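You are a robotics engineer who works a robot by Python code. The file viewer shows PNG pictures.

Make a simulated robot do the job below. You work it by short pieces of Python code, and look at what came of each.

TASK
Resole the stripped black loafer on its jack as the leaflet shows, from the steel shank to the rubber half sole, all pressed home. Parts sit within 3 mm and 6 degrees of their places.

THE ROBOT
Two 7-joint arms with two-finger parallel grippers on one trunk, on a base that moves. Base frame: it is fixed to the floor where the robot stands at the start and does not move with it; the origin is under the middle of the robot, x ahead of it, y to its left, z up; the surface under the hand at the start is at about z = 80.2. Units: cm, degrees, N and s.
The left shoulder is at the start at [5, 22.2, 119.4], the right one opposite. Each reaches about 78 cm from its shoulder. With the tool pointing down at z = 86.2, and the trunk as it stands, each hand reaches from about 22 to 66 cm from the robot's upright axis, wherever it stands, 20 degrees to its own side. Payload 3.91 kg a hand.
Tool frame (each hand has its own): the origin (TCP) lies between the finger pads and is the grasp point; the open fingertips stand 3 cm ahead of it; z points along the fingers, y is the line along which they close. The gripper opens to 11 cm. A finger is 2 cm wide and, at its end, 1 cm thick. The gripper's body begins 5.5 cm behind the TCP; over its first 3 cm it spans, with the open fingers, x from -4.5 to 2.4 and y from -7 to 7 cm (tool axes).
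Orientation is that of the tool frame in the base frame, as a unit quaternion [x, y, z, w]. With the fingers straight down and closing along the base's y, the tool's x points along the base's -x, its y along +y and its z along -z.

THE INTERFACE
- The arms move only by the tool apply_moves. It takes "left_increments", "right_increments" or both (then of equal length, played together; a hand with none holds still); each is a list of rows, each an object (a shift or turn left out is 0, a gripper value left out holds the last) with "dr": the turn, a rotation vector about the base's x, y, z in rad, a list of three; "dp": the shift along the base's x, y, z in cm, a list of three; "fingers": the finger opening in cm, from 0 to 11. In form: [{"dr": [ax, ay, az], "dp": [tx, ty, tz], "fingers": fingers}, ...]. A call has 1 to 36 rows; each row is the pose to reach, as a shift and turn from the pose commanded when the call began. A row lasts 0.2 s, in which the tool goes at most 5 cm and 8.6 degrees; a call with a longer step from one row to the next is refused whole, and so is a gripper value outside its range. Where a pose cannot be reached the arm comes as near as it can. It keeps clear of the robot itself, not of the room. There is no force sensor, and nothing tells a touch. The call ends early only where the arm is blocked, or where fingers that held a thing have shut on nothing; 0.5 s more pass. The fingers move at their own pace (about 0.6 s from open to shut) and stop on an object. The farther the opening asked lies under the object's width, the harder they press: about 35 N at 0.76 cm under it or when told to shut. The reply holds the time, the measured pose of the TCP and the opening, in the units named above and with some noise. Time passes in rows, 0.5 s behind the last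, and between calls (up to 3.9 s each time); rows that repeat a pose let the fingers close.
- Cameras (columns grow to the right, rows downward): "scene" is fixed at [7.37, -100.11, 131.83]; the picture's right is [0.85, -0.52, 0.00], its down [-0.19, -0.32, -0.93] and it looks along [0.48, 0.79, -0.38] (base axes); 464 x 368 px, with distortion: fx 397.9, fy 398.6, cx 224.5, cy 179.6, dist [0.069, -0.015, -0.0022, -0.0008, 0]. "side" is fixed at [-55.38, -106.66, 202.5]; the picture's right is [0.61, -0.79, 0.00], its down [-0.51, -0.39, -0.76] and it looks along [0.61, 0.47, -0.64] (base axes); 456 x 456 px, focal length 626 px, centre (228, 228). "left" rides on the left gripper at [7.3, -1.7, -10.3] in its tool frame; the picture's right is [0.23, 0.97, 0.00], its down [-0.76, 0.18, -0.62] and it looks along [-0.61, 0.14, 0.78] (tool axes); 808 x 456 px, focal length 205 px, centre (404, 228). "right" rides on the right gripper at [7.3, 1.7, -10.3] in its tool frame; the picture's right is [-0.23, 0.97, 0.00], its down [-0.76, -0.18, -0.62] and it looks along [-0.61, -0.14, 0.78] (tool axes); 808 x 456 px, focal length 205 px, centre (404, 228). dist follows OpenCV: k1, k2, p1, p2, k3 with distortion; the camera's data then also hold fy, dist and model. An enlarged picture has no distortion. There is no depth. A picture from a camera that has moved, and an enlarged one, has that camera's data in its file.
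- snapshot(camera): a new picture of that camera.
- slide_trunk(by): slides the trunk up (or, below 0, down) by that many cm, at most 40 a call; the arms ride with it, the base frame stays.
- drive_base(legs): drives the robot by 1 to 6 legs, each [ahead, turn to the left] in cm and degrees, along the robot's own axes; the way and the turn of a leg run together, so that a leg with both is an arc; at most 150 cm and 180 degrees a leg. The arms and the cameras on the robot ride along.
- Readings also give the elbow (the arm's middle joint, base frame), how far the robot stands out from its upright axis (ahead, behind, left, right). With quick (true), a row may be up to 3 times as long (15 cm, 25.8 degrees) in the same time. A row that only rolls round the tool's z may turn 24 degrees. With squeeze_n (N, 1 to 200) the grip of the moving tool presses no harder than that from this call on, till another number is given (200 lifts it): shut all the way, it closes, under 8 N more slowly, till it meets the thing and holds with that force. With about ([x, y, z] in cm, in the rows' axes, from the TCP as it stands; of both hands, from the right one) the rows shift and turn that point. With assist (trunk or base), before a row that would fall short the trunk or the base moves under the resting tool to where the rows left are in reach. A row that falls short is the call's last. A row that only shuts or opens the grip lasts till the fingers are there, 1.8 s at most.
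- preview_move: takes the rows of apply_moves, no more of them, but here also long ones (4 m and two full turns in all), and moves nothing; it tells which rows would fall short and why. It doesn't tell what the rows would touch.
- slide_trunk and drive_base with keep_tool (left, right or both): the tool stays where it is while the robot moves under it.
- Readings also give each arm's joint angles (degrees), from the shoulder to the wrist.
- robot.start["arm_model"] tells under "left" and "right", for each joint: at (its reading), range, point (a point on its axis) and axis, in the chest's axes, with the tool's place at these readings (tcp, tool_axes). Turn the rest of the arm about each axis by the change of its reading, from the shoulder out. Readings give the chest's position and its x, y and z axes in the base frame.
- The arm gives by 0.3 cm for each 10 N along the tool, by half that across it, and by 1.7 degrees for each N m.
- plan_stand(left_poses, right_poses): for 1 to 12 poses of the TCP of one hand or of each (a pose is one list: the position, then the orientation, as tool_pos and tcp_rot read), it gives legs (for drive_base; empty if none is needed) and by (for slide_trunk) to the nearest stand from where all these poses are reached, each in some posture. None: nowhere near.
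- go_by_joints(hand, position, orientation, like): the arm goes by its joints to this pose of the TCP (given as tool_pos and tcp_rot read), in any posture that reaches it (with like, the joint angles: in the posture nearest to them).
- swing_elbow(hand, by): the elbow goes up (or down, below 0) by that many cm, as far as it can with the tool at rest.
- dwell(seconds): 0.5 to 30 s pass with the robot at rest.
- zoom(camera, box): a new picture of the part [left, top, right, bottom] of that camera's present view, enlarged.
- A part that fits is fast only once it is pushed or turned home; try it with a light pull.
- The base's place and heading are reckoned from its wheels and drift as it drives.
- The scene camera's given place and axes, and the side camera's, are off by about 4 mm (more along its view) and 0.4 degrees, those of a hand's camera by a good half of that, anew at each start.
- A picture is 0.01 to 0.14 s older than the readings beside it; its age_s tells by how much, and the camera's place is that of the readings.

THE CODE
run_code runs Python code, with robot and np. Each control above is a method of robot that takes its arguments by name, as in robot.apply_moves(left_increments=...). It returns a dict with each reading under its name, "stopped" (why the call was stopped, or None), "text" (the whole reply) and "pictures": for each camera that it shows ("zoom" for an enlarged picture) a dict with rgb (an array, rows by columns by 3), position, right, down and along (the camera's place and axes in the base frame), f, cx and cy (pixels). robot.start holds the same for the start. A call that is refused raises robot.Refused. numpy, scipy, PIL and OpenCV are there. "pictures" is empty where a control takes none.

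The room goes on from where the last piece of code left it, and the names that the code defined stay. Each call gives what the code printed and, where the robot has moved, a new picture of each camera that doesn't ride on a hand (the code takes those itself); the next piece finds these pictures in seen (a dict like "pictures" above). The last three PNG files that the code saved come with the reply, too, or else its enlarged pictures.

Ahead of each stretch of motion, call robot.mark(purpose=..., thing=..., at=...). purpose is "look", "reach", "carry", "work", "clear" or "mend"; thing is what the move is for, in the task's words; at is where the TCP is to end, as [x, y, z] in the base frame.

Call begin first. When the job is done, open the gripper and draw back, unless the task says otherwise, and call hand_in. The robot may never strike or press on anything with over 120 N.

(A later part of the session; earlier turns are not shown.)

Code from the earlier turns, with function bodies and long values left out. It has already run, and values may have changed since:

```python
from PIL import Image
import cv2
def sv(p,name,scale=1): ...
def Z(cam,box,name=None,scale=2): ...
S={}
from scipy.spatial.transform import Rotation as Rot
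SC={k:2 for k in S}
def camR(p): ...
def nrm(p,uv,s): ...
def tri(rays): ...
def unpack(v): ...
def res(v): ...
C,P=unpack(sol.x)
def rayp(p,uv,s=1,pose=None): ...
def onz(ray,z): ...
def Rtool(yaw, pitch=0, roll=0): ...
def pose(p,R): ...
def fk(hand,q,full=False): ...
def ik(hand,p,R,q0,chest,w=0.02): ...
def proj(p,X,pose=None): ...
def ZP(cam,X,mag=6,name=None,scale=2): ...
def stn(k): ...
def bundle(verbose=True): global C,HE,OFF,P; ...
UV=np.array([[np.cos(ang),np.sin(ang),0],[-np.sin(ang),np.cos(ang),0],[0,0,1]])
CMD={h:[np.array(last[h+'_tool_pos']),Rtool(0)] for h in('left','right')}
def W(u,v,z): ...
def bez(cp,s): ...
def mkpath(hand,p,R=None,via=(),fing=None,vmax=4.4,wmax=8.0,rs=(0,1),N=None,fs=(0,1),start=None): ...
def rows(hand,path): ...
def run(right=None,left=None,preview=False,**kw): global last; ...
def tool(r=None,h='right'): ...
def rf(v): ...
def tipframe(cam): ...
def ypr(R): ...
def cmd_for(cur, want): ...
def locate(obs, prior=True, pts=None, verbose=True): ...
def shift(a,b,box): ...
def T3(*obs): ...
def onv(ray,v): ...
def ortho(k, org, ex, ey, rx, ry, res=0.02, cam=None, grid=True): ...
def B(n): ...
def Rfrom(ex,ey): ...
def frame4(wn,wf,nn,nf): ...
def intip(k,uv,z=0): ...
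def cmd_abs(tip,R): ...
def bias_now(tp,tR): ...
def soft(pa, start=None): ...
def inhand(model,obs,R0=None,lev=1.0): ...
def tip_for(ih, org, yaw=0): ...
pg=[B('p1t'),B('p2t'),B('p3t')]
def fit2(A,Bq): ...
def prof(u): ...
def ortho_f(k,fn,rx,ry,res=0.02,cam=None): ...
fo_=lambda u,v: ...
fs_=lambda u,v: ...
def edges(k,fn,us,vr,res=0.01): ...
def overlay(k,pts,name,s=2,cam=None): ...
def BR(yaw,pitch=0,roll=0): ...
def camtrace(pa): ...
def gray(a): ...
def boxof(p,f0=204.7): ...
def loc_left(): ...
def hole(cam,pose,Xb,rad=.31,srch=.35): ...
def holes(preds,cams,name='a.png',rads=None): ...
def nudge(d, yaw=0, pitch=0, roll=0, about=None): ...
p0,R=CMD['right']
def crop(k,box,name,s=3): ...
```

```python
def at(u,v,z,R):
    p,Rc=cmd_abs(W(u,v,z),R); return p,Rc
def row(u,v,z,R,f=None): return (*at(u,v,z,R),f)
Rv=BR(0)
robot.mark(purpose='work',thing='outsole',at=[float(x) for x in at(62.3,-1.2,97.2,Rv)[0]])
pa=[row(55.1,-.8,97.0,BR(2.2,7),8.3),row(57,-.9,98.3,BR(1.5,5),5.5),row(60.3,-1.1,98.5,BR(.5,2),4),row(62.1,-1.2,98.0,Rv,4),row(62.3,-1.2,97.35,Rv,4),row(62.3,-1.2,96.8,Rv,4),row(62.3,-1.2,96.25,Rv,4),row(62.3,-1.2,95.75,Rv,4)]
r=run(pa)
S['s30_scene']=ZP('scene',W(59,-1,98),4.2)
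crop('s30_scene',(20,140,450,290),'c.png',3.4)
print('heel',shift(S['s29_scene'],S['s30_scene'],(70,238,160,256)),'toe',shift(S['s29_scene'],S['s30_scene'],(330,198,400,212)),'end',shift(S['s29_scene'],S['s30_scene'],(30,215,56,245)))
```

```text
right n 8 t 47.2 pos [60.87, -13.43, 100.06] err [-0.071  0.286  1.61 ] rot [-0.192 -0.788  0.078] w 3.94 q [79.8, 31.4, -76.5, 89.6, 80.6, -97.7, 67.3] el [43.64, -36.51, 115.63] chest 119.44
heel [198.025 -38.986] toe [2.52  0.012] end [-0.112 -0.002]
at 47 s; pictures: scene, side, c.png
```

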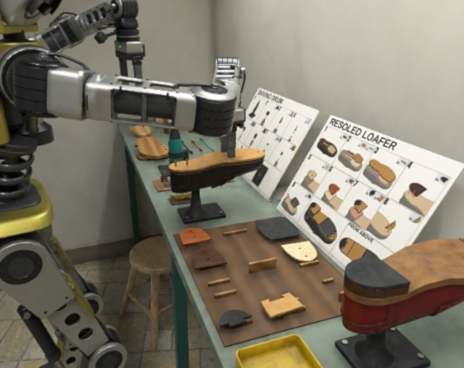

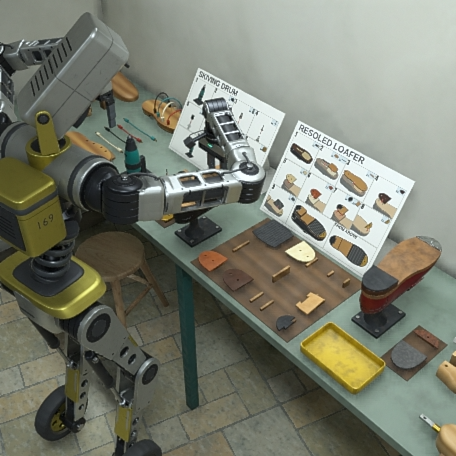

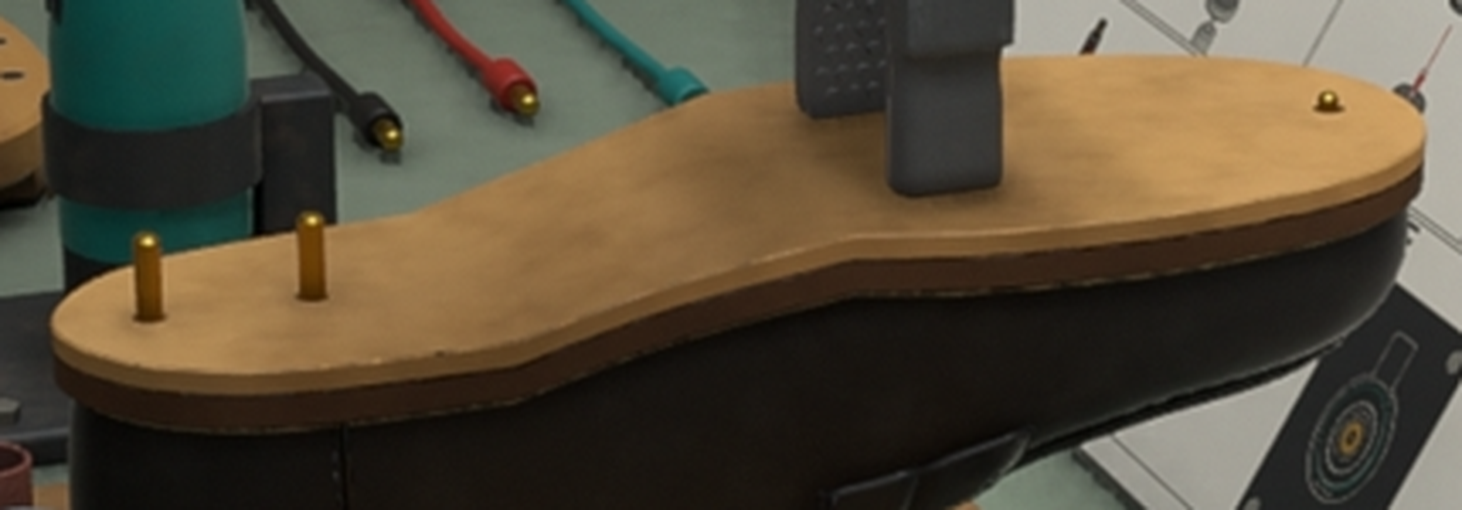

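```python
pa=[row(62.3,-1.2,97.7,Rv,4),row(63,-1.25,98.0,Rv,10.7),row(63.7,-1.27,97.9,Rv,10.7),row(63.8,-1.27,97.6,Rv,10.7),row(63.8,-1.27,97.1,Rv,10.7),row(63.8,-1.27,96.95,Rv,10.7)]
r=run(pa)
S['s31_scene']=ZP('scene',W(65,-1,97),6,'c.png',2); S['a_right31']=Z('right',[135,0,673,304],'a.png')
```

```text
right n 6 t 48.8 pos [62.44, -14.05, 99.69] err [0.042 0.031 0.04 ] rot [ 0.136  0.217 -0.15 ] w 10.65 q [80.8, 30.6, -77.6, 85.1, 81.6, -96.9, 64.2] el [43.71, -35.69, 115.79] chest 119.32
at 49 s; pictures: scene, side, c.png, a.png
```

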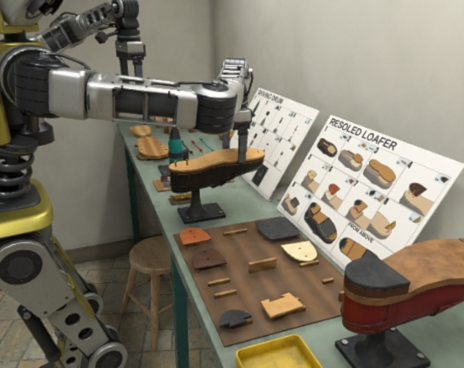

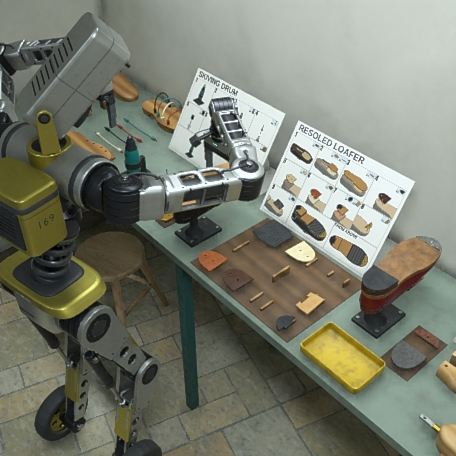

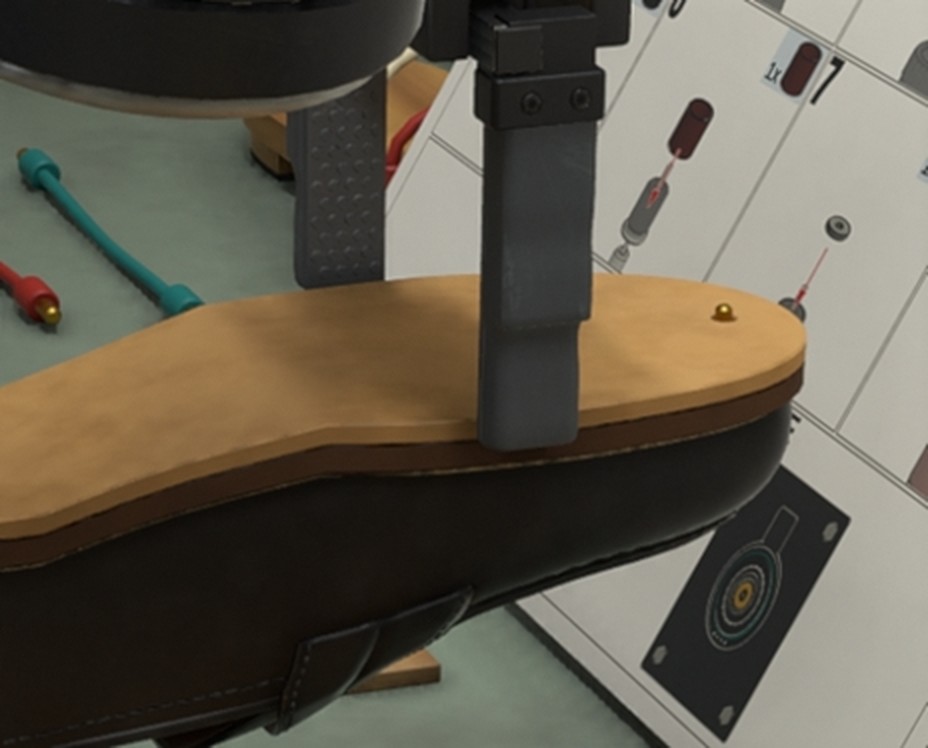

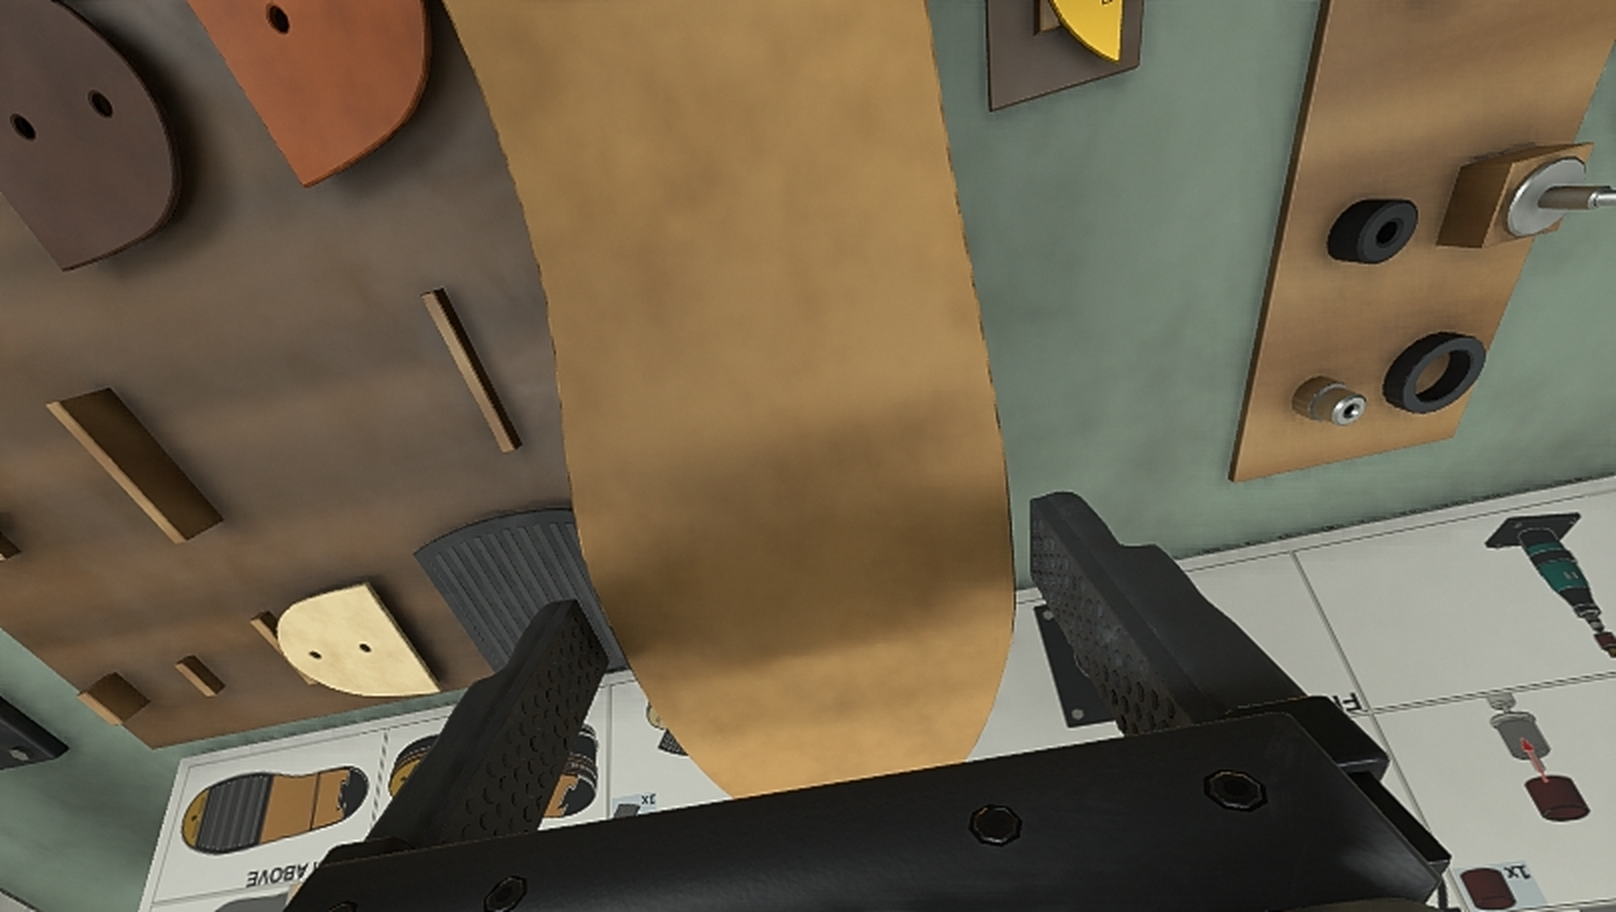

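```python
p0,R=CMD['right']; p0=p0+[0,0,-.05]
r=run([(p0,R,None),(p0,R,0.0)],squeeze_n=15)
S['s32_scene']=ZP('scene',W(65,-1,97),6)
r=run([(p0+[0,0,.12],R,None),(p0+[0,0,.2],R,None)])
S['s33_scene']=ZP('scene',W(65,-1,97),6,'c.png',2)
def sh2(a,b,box):
    l,t,r_,b_=box; M_=np.array([[1,0,l],[0,1,t]],np.float32)
    _,M_=cv2.findTransformECC(gray(S[a]['rgb'])[t:b_,l:r_],gray(S[b]['rgb']),M_,cv2.MOTION_TRANSLATION,(3,100,1e-5),None,3); return M_[:,2]-[l,t]
print('sole',sh2('s32_scene','s33_scene',(70,145,130,170)),sh2('s32_scene','s33_scene',(330,130,400,152)),'finger',sh2('s32_scene','s33_scene',(235,30,295,65)))
```

```text
right n 2 t 49.8 pos [62.43, -14.01, 99.69] err [0.032 0.071 0.09 ] rot [-0.011 -0.114 -0.036] w 9.78 q [80.8, 30.6, -77.7, 85.4, 81.3, -96.8, 64.5] el [43.8, -35.8, 115.4] chest 119.32
right n 2 t 50.4 pos [62.44, -14.01, 99.74] err [ 0.042  0.071 -0.06 ] rot [-0.125 -0.103 -0.036] w 9.77 q [80.8, 30.6, -77.6, 85.3, 81.3, -96.9, 64.4] el [43.81, -35.64, 115.62] chest 119.32
sole [-0.223 -0.197] [ 0.062 -0.246] finger [ 0.599 -0.504]
at 50 s; pictures: scene, side, c.png
```

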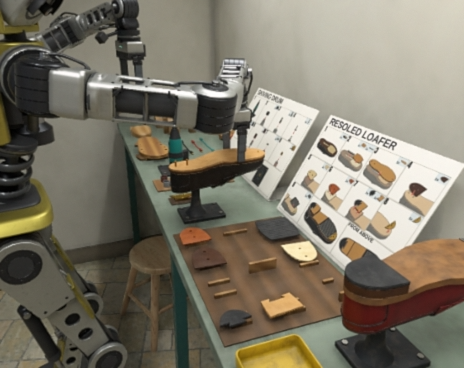

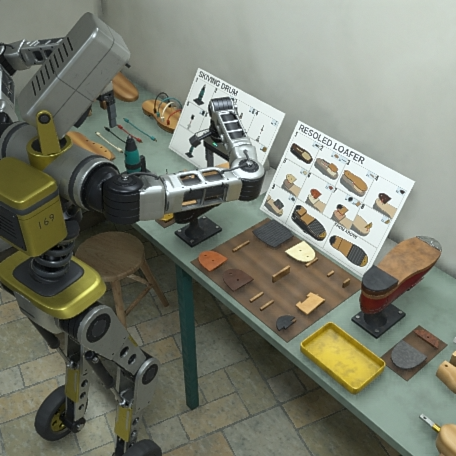

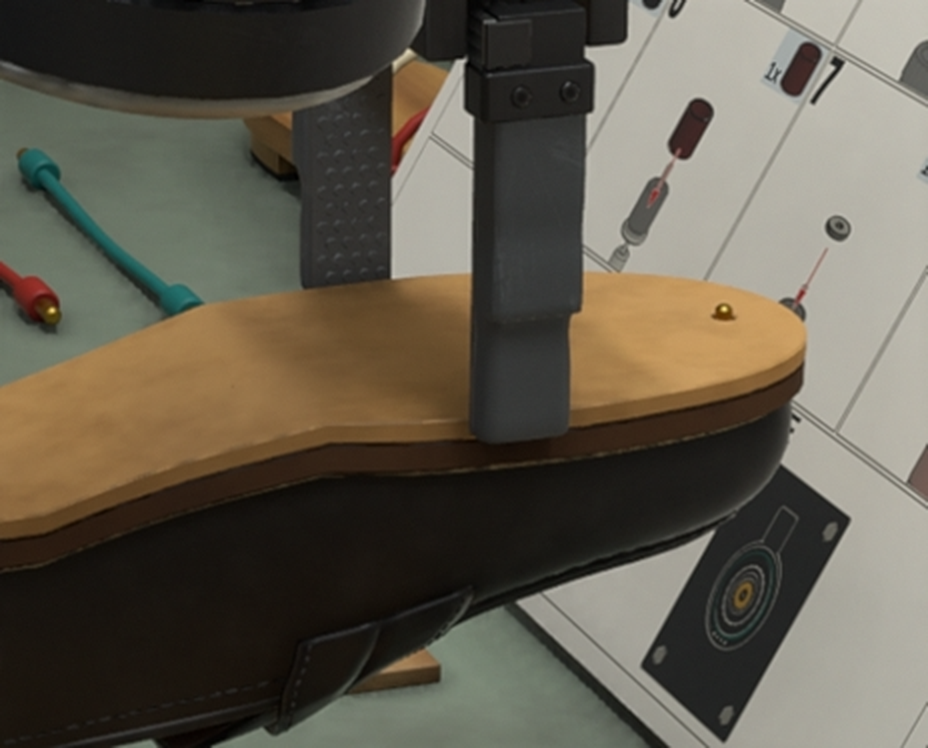

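```python
r=run([(p0+[0,0,.32],R,None),(p0+[0,0,.33],R,None)])
S['s34_scene']=ZP('scene',W(65,-1,97),6,'c.png',2)
print('sole',sh2('s32_scene','s34_scene',(70,145,130,170)),sh2('s32_scene','s34_scene',(330,130,400,152)),'finger',sh2('s32_scene','s34_scene',(235,30,295,65)))
```

```text
right n 2 t 51.1 pos [62.46, -13.98, 99.98] err [0.062 0.101 0.05 ] rot [-0.125 -0.103 -0.036] w 9.77 q [81.0, 30.6, -77.6, 85.5, 81.4, -97.1, 64.6] el [43.81, -35.64, 115.62] chest 119.32
sole [-2.841 -2.659] [ 1.305 -1.307] finger [-1.005 -5.102]
at 51 s; pictures: scene, side, c.png
```

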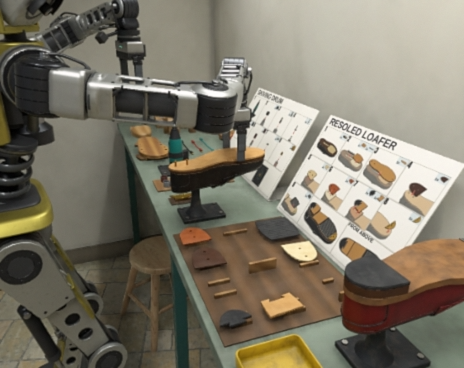

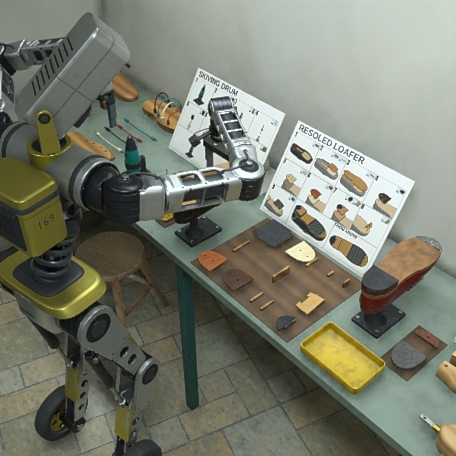

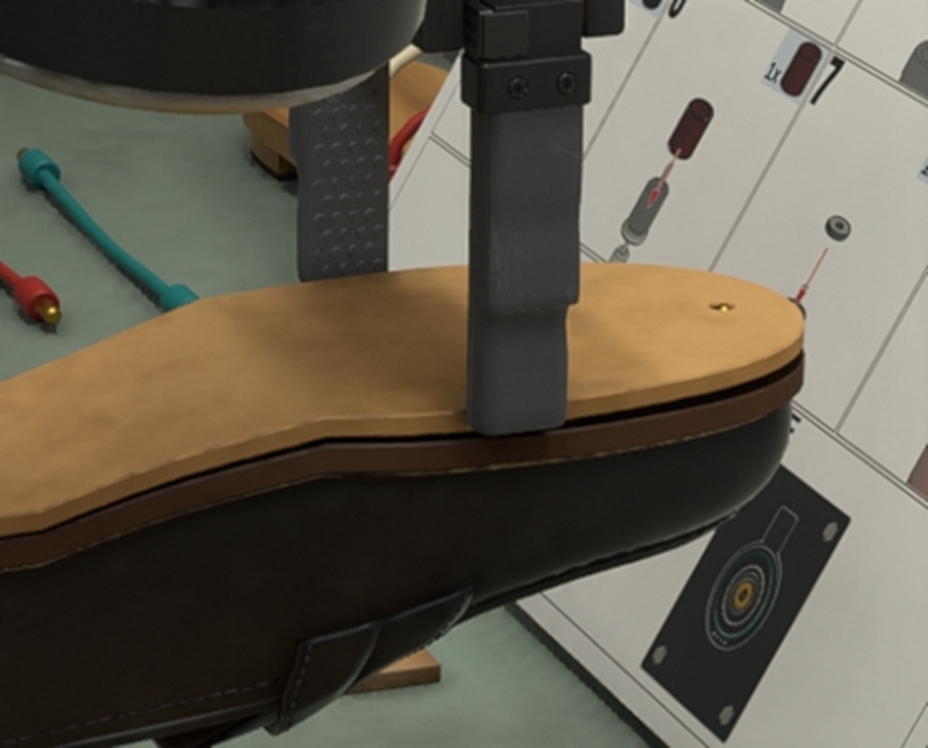

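```python
S['s35_scene']=ZP('scene',W(59,-1,98),4.2)
crop('s35_scene',(20,140,450,290),'c.png',3.4)
print('end',sh2('s30_scene','s35_scene',(30,212,56,236)))
CL=loc_left(); C['left35']=CL
def pegview(z,name='a.png',zt=None):
    ims=[]
    for i,X in enumerate(pg):
        zz=z if i<2 else zt
        if zz is None: continue
        S['t_left35']=ZP('left',W(X[0],X[1],zz),6)
        im=ortho('t_left35',[X[0],X[1],zz],[1,0,0],[0,1,0],(-.8,.8),(-.8,.8),.004,cam=CL,grid=False); im=np.clip(im*(170/np.percentile(im,90)),0,255).astype(np.uint8)
        for t in np.linspace(0,6.28,24): cv2.circle(im,(int(200+(86 if i<2 else 79)*np.cos(t)),int(200+(86 if i<2 else 79)*np.sin(t))),1,(0,255,255),-1)
        ims.append(im)
    im=np.hstack(ims); Image.fromarray(im).save(name); return im
pv0=pegview(95.64,zt=97.45)
```

```text
end [-0.203 -0.335]
left cam 7 [ 0.037  0.067 -0.006] [-0.068  0.023 -0.016] max res 1.8
at 51 s; pictures: c.png, a.png
```

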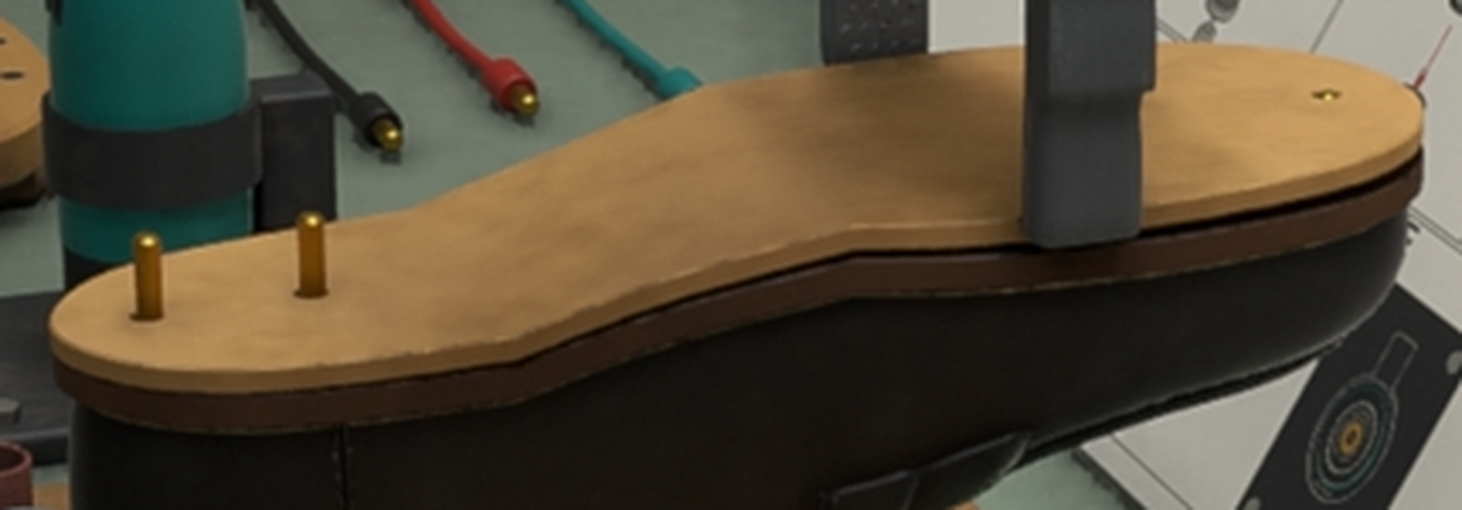

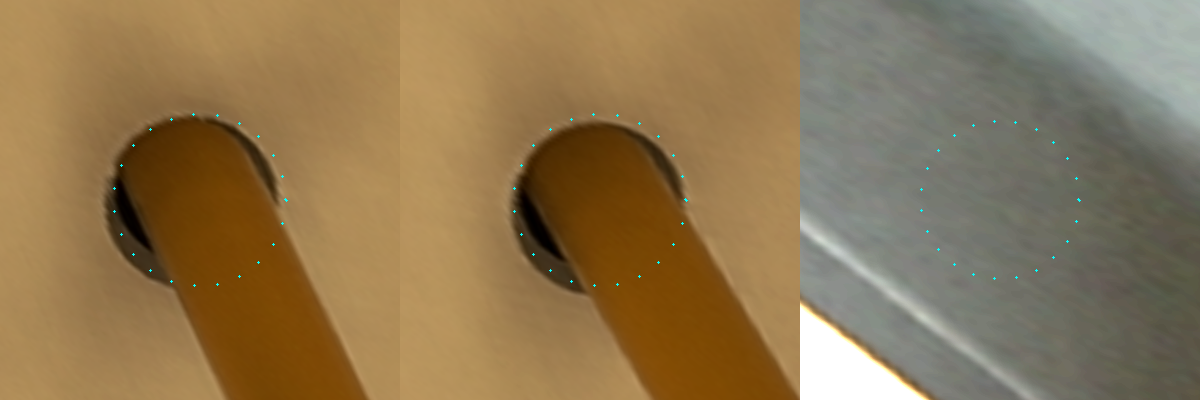

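```python
robot.mark(purpose='work',thing='outsole',at=[float(x) for x in p0])
r=run([(p0+[0,0,z],R,None) for z in(.6,1.1,1.5)],squeeze_n=35)
S['s36_scene']=ZP('scene',W(59,-1,98),4.2)
crop('s36_scene',(20,110,450,290),'c.png',3.4)
CL=loc_left(); C['left35']=CL
```

```text
right n 3 t 52.0 pos [62.32, -14.01, 101.08] err [-0.078  0.071 -0.02 ] rot [-0.125 -0.103 -0.036] w 9.72 q [81.9, 30.5, -76.9, 85.5, 82.2, -98.4, 64.7] el [43.62, -35.37, 116.15] chest 119.32
left cam 7 [0.017 0.096 0.003] [-0.089  0.029 -0.018] max res 1.9
at 52 s; pictures: scene, side, c.png
```

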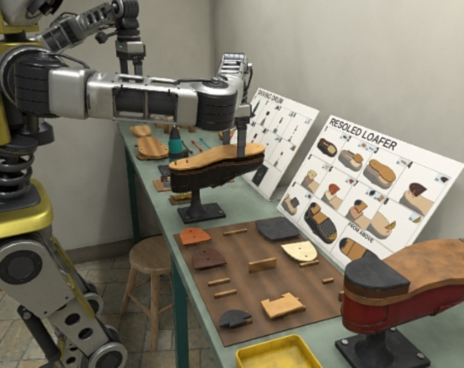

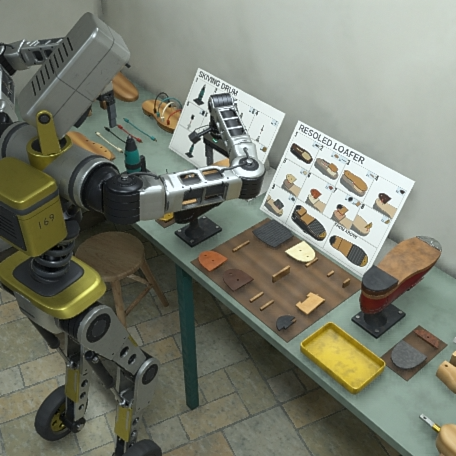

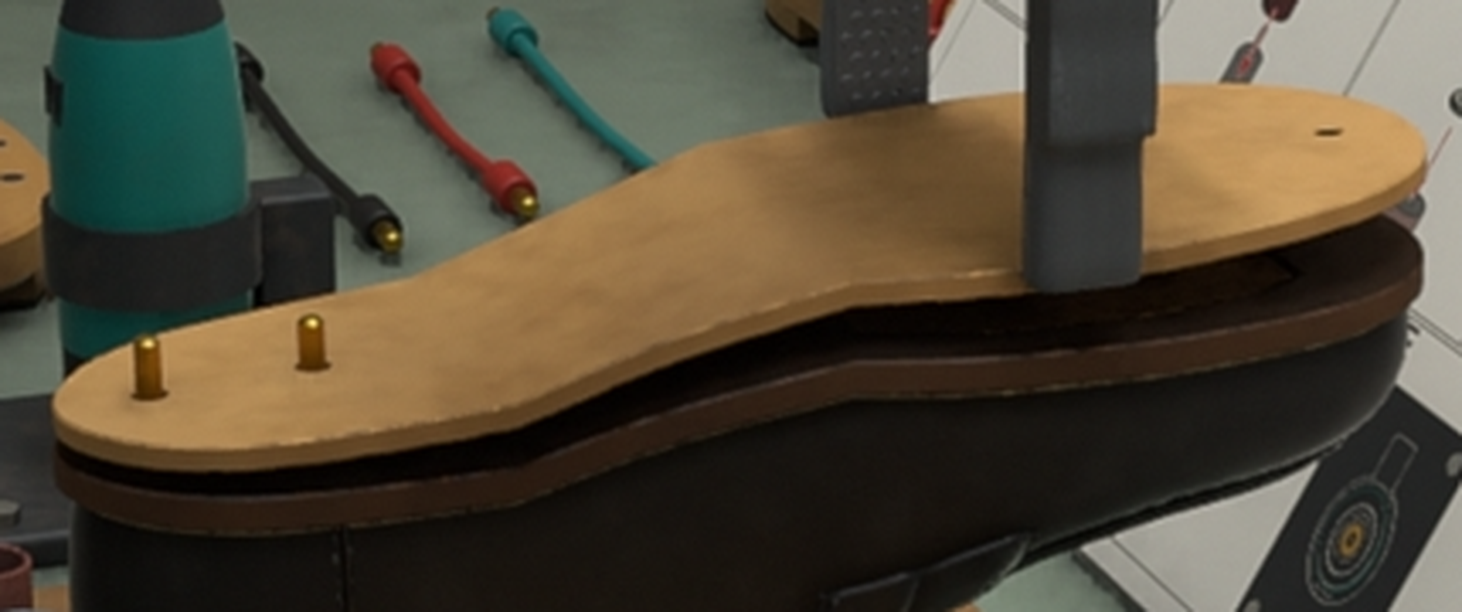

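```python
r=run([(p0+[0,0,z],R,None) for z in(1.0,.6,.3,0.0,-.35,-.7,-1.0)])
S['s37_scene']=ZP('scene',W(59,-1,98),4.2);S['s37b_scene']=ZP('scene',W(65,-1,97),6)
crop('s37_scene',(20,140,450,290),'c.png',3.4)
print('end',sh2('s30_scene','s37_scene',(30,212,56,236)),'toe',sh2('s32_scene','s37b_scene',(330,130,410,175)),'finger',sh2('s32_scene','s37b_scene',(235,30,295,65)))
CL=loc_left(); C['left35']=CL; pv1=pegview(95.64)
```

```text
right n 7 t 53.7 pos [62.29, -13.99, 99.62] err [-0.108  0.091  1.02 ] rot [-0.192 -0.787 -0.15 ] w 9.71 q [80.3, 30.5, -77.3, 85.5, 80.4, -96.6, 64.4] el [43.52, -35.53, 115.32] chest 119.44
end [ 0.076 -0.034] toe [0.098 0.073] finger [-1.243  0.663]
left cam 7 [-0.166  0.098 -0.012] [-0.109 -0.115 -0.056] max res 1.4
at 54 s; pictures: scene, side, c.png, a.png
```

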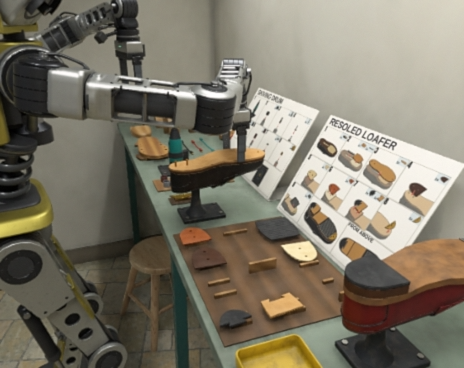

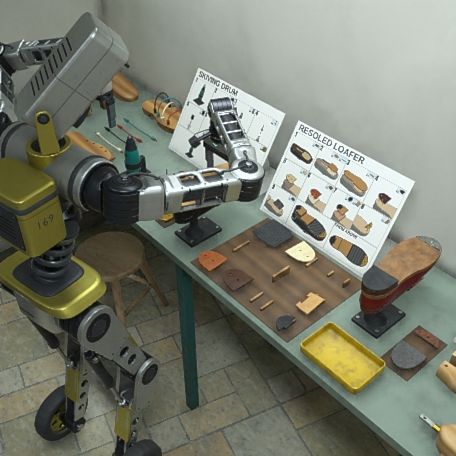

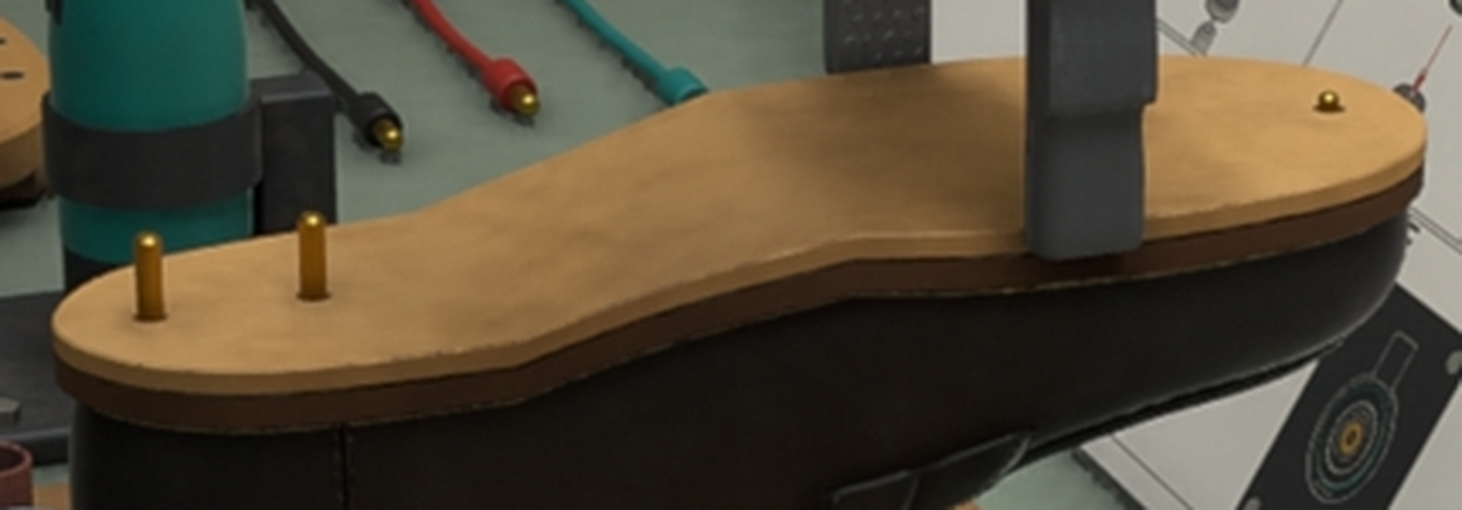

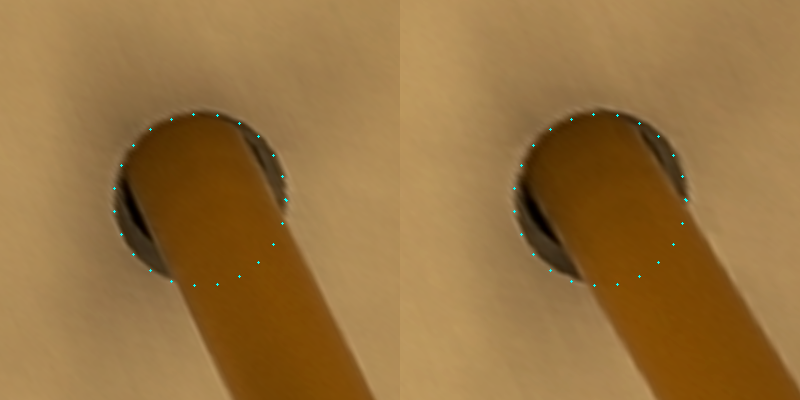

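```python
r=run([(p0+[0,0,z],R,None) for z in(-.4,-.08)])
r=run([(p0+[0,0,z],R,0.0) for z in(-.03,.05,.13,.18,.19)],squeeze_n=1.2)
S['s38_scene']=ZP('scene',W(65,-1,97),6)
print('toe',sh2('s32_scene','s38_scene',(330,130,410,175)),'mid',sh2('s32_scene','s38_scene',(70,145,130,170)),'finger',sh2('s32_scene','s38_scene',(235,30,295,65)))
```

```text
right n 2 t 54.2 pos [62.3, -14.0, 99.63] err [-0.098  0.081  0.11 ] rot [-0.147 -0.331 -0.036] w 9.71 q [80.4, 30.7, -77.1, 85.7, 80.7, -97.0, 64.4] el [43.41, -35.87, 115.66] chest 119.32
right n 5 t 55.3 pos [62.4, -14.22, 99.9] err [ 0.002 -0.139  0.11 ] rot [ 0.125  0.103 -0.036] w 9.83 q [80.5, 30.5, -76.9, 85.2, 81.3, -97.4, 64.2] el [43.65, -35.67, 115.26] chest 119.36
toe [ 1.168 -3.121] mid [-2.05 -2.03] finger [ 1.711 -3.545]
at 55 s; pictures: scene, side, 362_zoom.png
```

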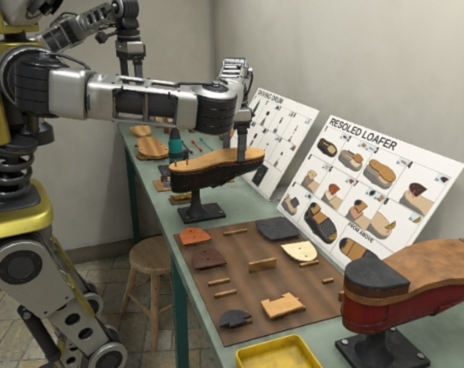

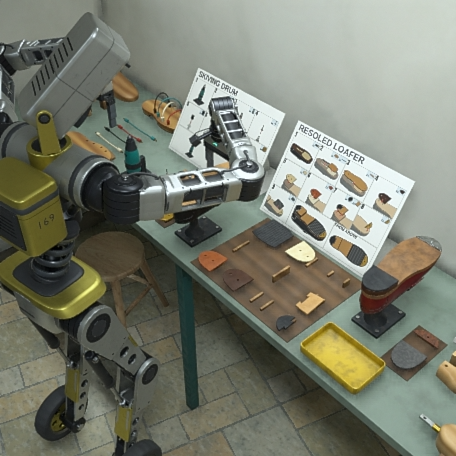

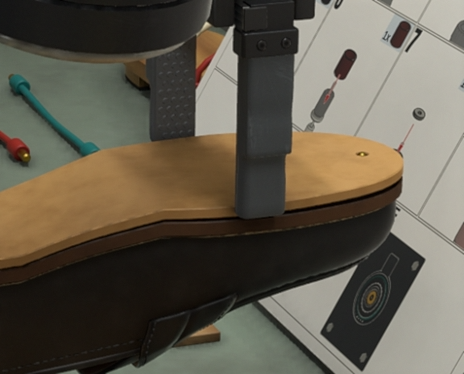

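```python
def pit(a): return Rot.from_rotvec(UV.T@np.radians([0,-a,0]))*R
robot.mark(purpose='mend',thing='outsole',at=[float(x) for x in p0])
r=run([(p0+[0,0,z],pit(a),0.0) for z,a in((.3,0),(.7,-.8),(1.3,-1.5),(1.8,-2))],squeeze_n=35)
S['s39_scene']=ZP('scene',W(59,-1,98),4.2)
crop('s39_scene',(20,110,450,290),'c.png',2.5)
```

```text
right n 4 t 56.7 pos [62.57, -14.06, 101.45] err [0.172 0.021 0.05 ] rot [-0.198  0.093 -0.146] w 9.73 q [82.0, 29.5, -75.9, 83.1, 83.5, -100.2, 63.3] el [44.17, -35.25, 116.05] chest 119.36
at 57 s; pictures: scene, side, c.png
```

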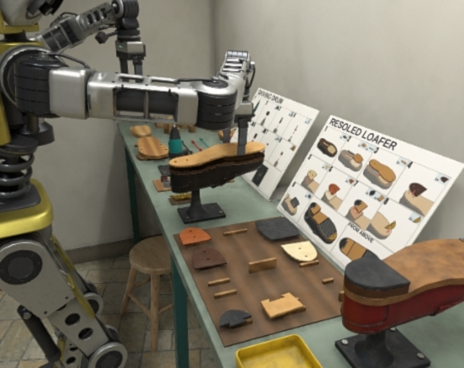

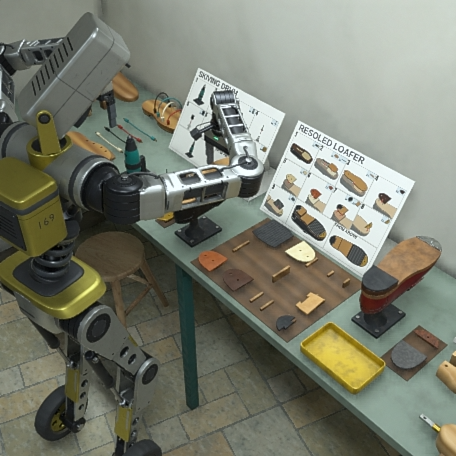

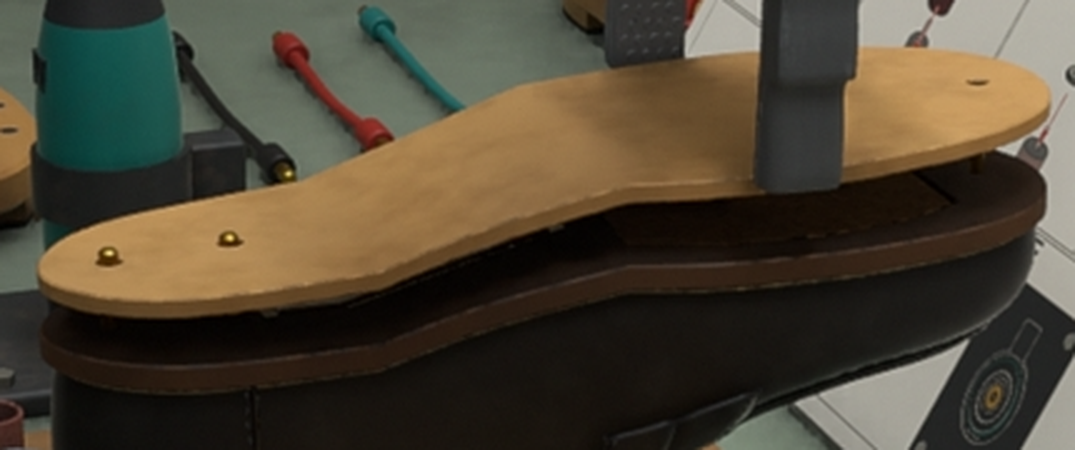

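```python
r=run([(p0+W(-.04,0,z),pit(a),f) for z,a,f in((1.3,-2,None),(.8,-1.7,None),(.4,-1.3,None),(.2,-1.2,None),(.2,-1.2,10.7))])
S['s40_scene']=ZP('scene',W(59,-1,98),4.2);S['s40b_scene']=ZP('scene',W(65,-1,97),6)
crop('s40_scene',(20,140,450,290),'c.png',2.5)
print('end',sh2('s30_scene','s40_scene',(30,212,56,236)),'toe',sh2('s32_scene','s40b_scene',(330,130,410,175)))
CL=loc_left(); C['left35']=CL; pv2=pegview(95.64)
```

```text
right n 5 t 58.1 pos [62.36, -14.05, 99.81] err [0.001 0.023 0.01 ] rot [ 0.225  0.046 -0.152] w 10.71 q [80.1, 30.2, -76.4, 84.4, 81.8, -98.0, 63.8] el [43.82, -35.67, 115.59] chest 119.35
end [ 0.124 -0.057] toe [  0.838 -14.117]
left cam 7 [ 0.115  0.432 -0.196] [-0.538  0.136 -0.052] max res 5.6
at 58 s; pictures: scene, side, c.png, a.png
```

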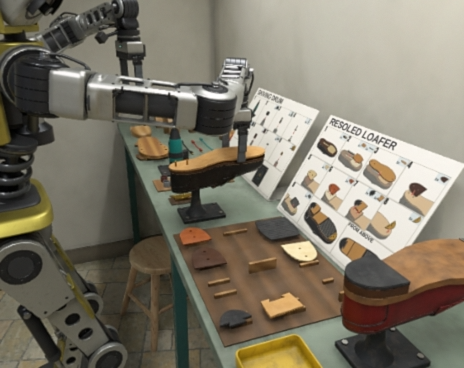

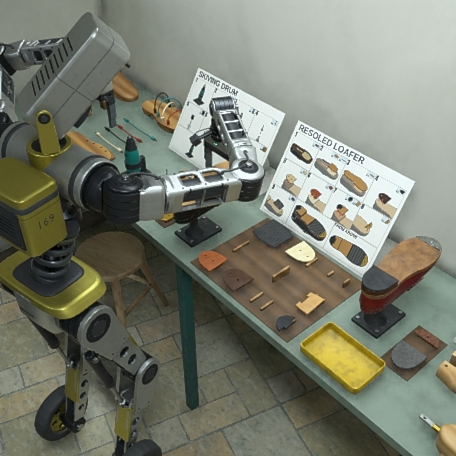

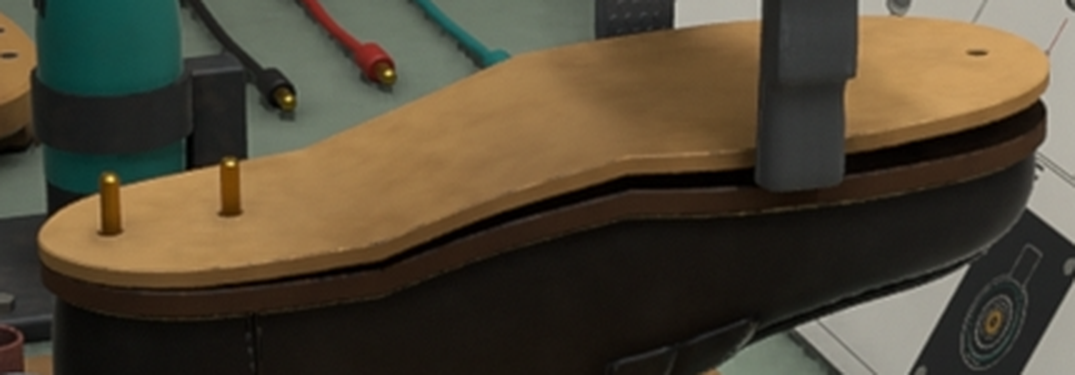

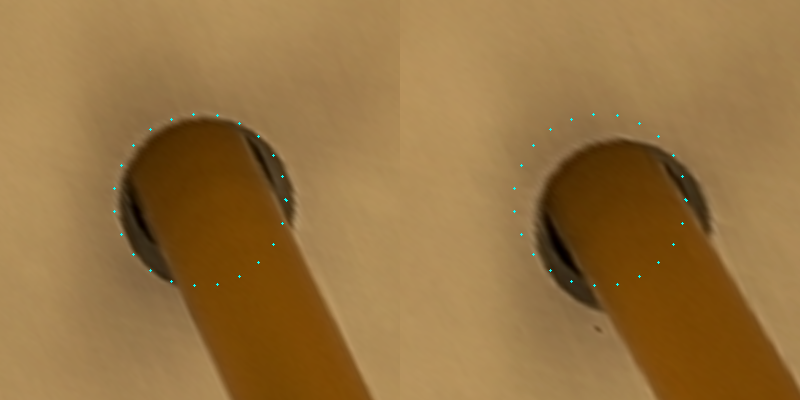

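```python
S['s41_scene']=ZP('scene',W(65,-1,97),6,'c.png',2); S['a_right41']=Z('right',[270,110,540,262],'a.png'); S['s41_side']=ZP('side',W(65,-1,97),6,'b.png',1)
```

```text
at 58 s; pictures: c.png, a.png, b.png
```

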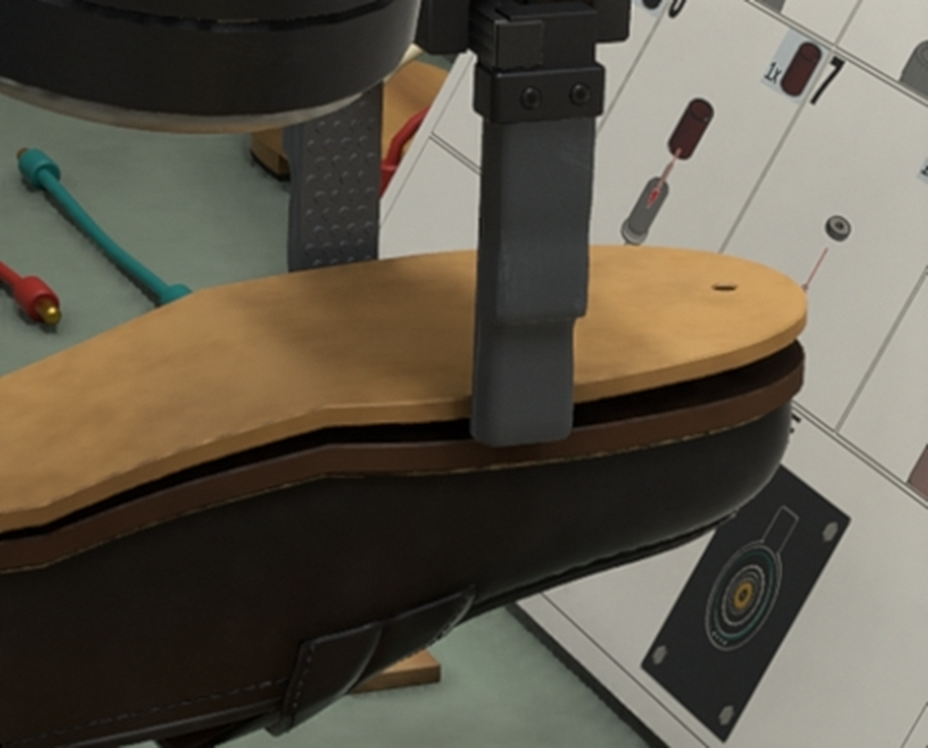

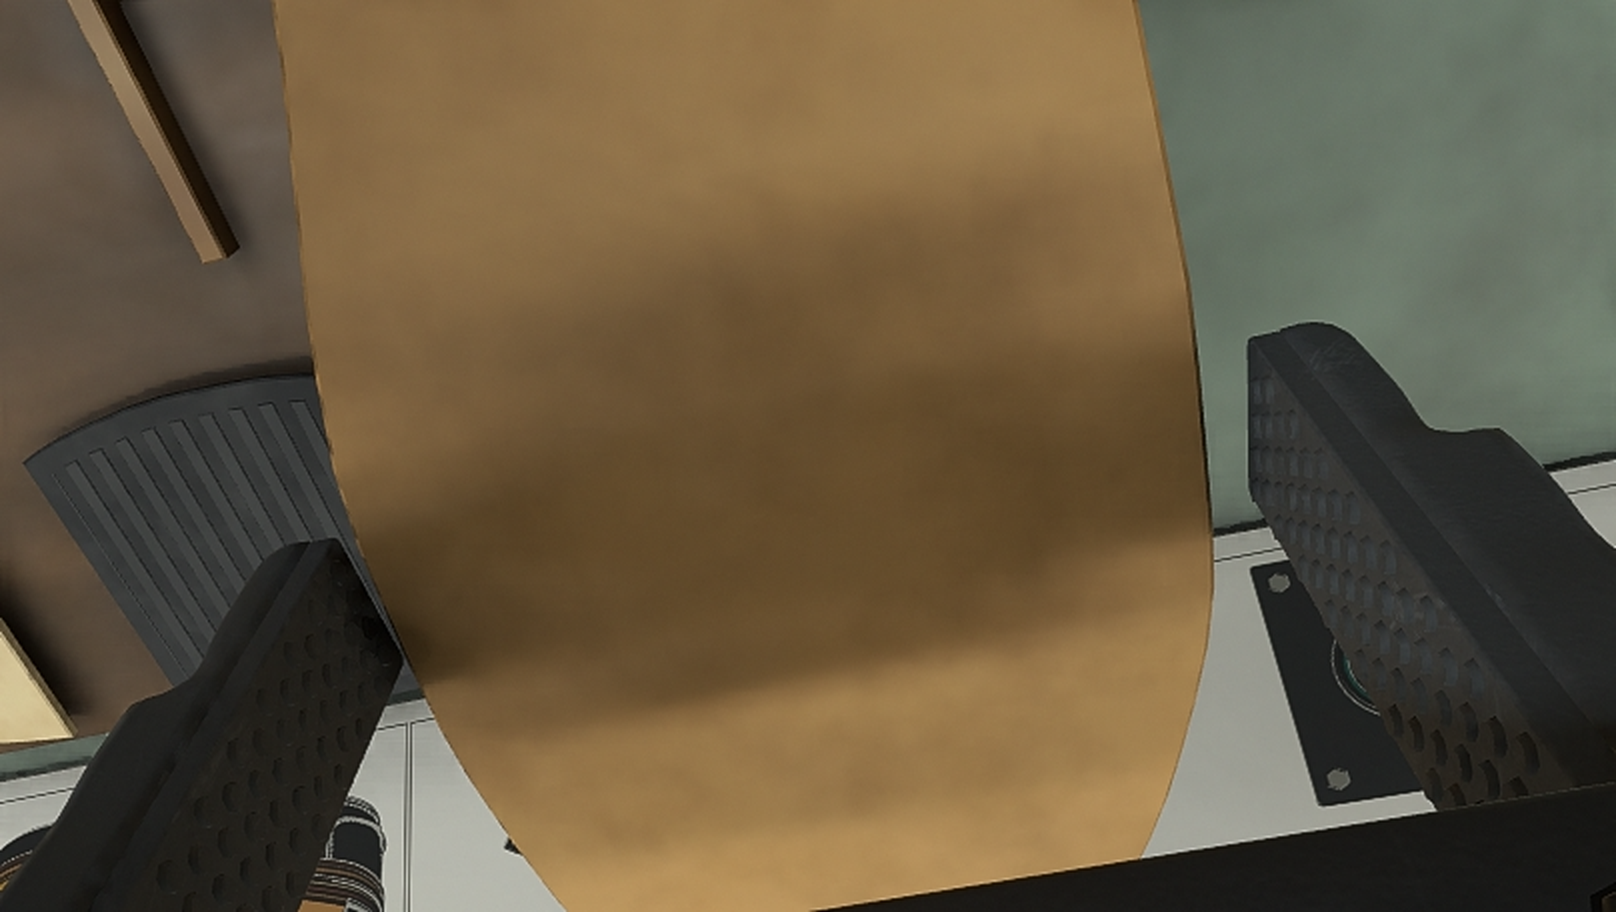

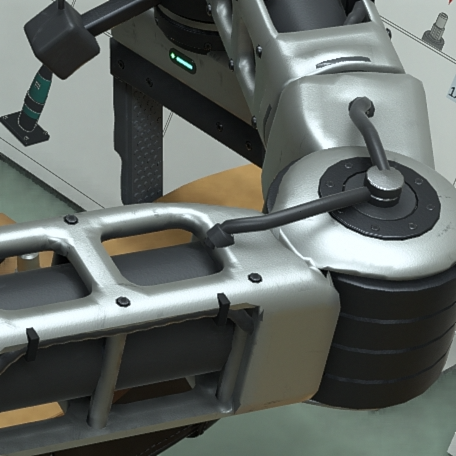

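```python
S['b_right41']=Z('right',[135,0,673,304])
def auto_right(key,names,z=None):
    p=S[key]; o0=np.array(p['position']);R0=camR(p); pose=(o0+R0@HE[1][:3],Rot.from_rotvec(R0@HE[1][3:]).as_matrix()@R0); ob={}
    for n in names:
        full=proj(robot.snapshot(camera='right')['pictures']['right'],P[n])[0]
        if not(5<full[0]<803 and 5<full[1]<300): continue
        r_,im,c=hole('right',pose,B(n),.345 if n!='tp_h' else .3,.3); ob[n]=tuple(proj(p,UV.T@c,pose)[0]*SC.get(key,2)-.5)
    return ob
ob=auto_right('b_right41',['dk_h1','dk_h2','or_h2','cr_h1','cr_h2'])
C['right41']=locate({'b_right41':ob,'a_right41':dict(hs_rn=(22,463))})
tp,tR=tipframe(C['right41']); print(UV@tp,ypr(tR))
ft=lambda u,v:np.c_[u,v,95.6+prof(u)+(u-46)/25*.66]
us=np.array([61,62,63,64,65,66,68.])
for k,fn in(('a_right41',ft),('b_left2',lambda u,v:np.c_[u,v,95.1+prof(u)])):
    a=edges(k,fn,us,(2.8,3.85));b=edges(k,fn,us,(-6.55,-5.5)); print(a,b,(a+b)/2,a-b)
print(onv(rayp(S['s41_scene'],(725,287),2,C['scene']),-1.563),onv(rayp(S['s31_scene'],(723,315),2,C['scene']),-1.563))
```

```text
loc d [0.026 0.002 0.063] [-0.003  0.059  0.048] res {'dk_h1': 0.7, 'dk_h2': 0.2, 'or_h2': 0.1, 'cr_h1': 0.5, 'cr_h2': 0.4, 'hs_rn': 1.4}
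[63.67  -1.302 97.1  ] [-11.346  -1.283   0.117]
[3.3  3.46 3.51 3.55 3.56 3.48 3.03] [-5.93 -6.19 -6.45 -6.42 -6.4  -6.37 -6.11] [-1.315 -1.365 -1.47  -1.435 -1.42  -1.445 -1.54 ] [9.23 9.65 9.96 9.97 9.96 9.85 9.14]
[3.46 3.57 3.62 3.65 3.67 3.59 3.14] [-6.47 -5.99 -6.12 -6.12 -6.22 -6.18 -5.9 ] [-1.505 -1.21  -1.25  -1.235 -1.275 -1.295 -1.38 ] [9.93 9.56 9.74 9.77 9.89 9.77 9.04]
[70.995 -1.563 97.955] [70.97  -1.563 97.281]
at 58 s; pictures: 394_zoom.png, 397_zoom.png, 400_zoom.png
```

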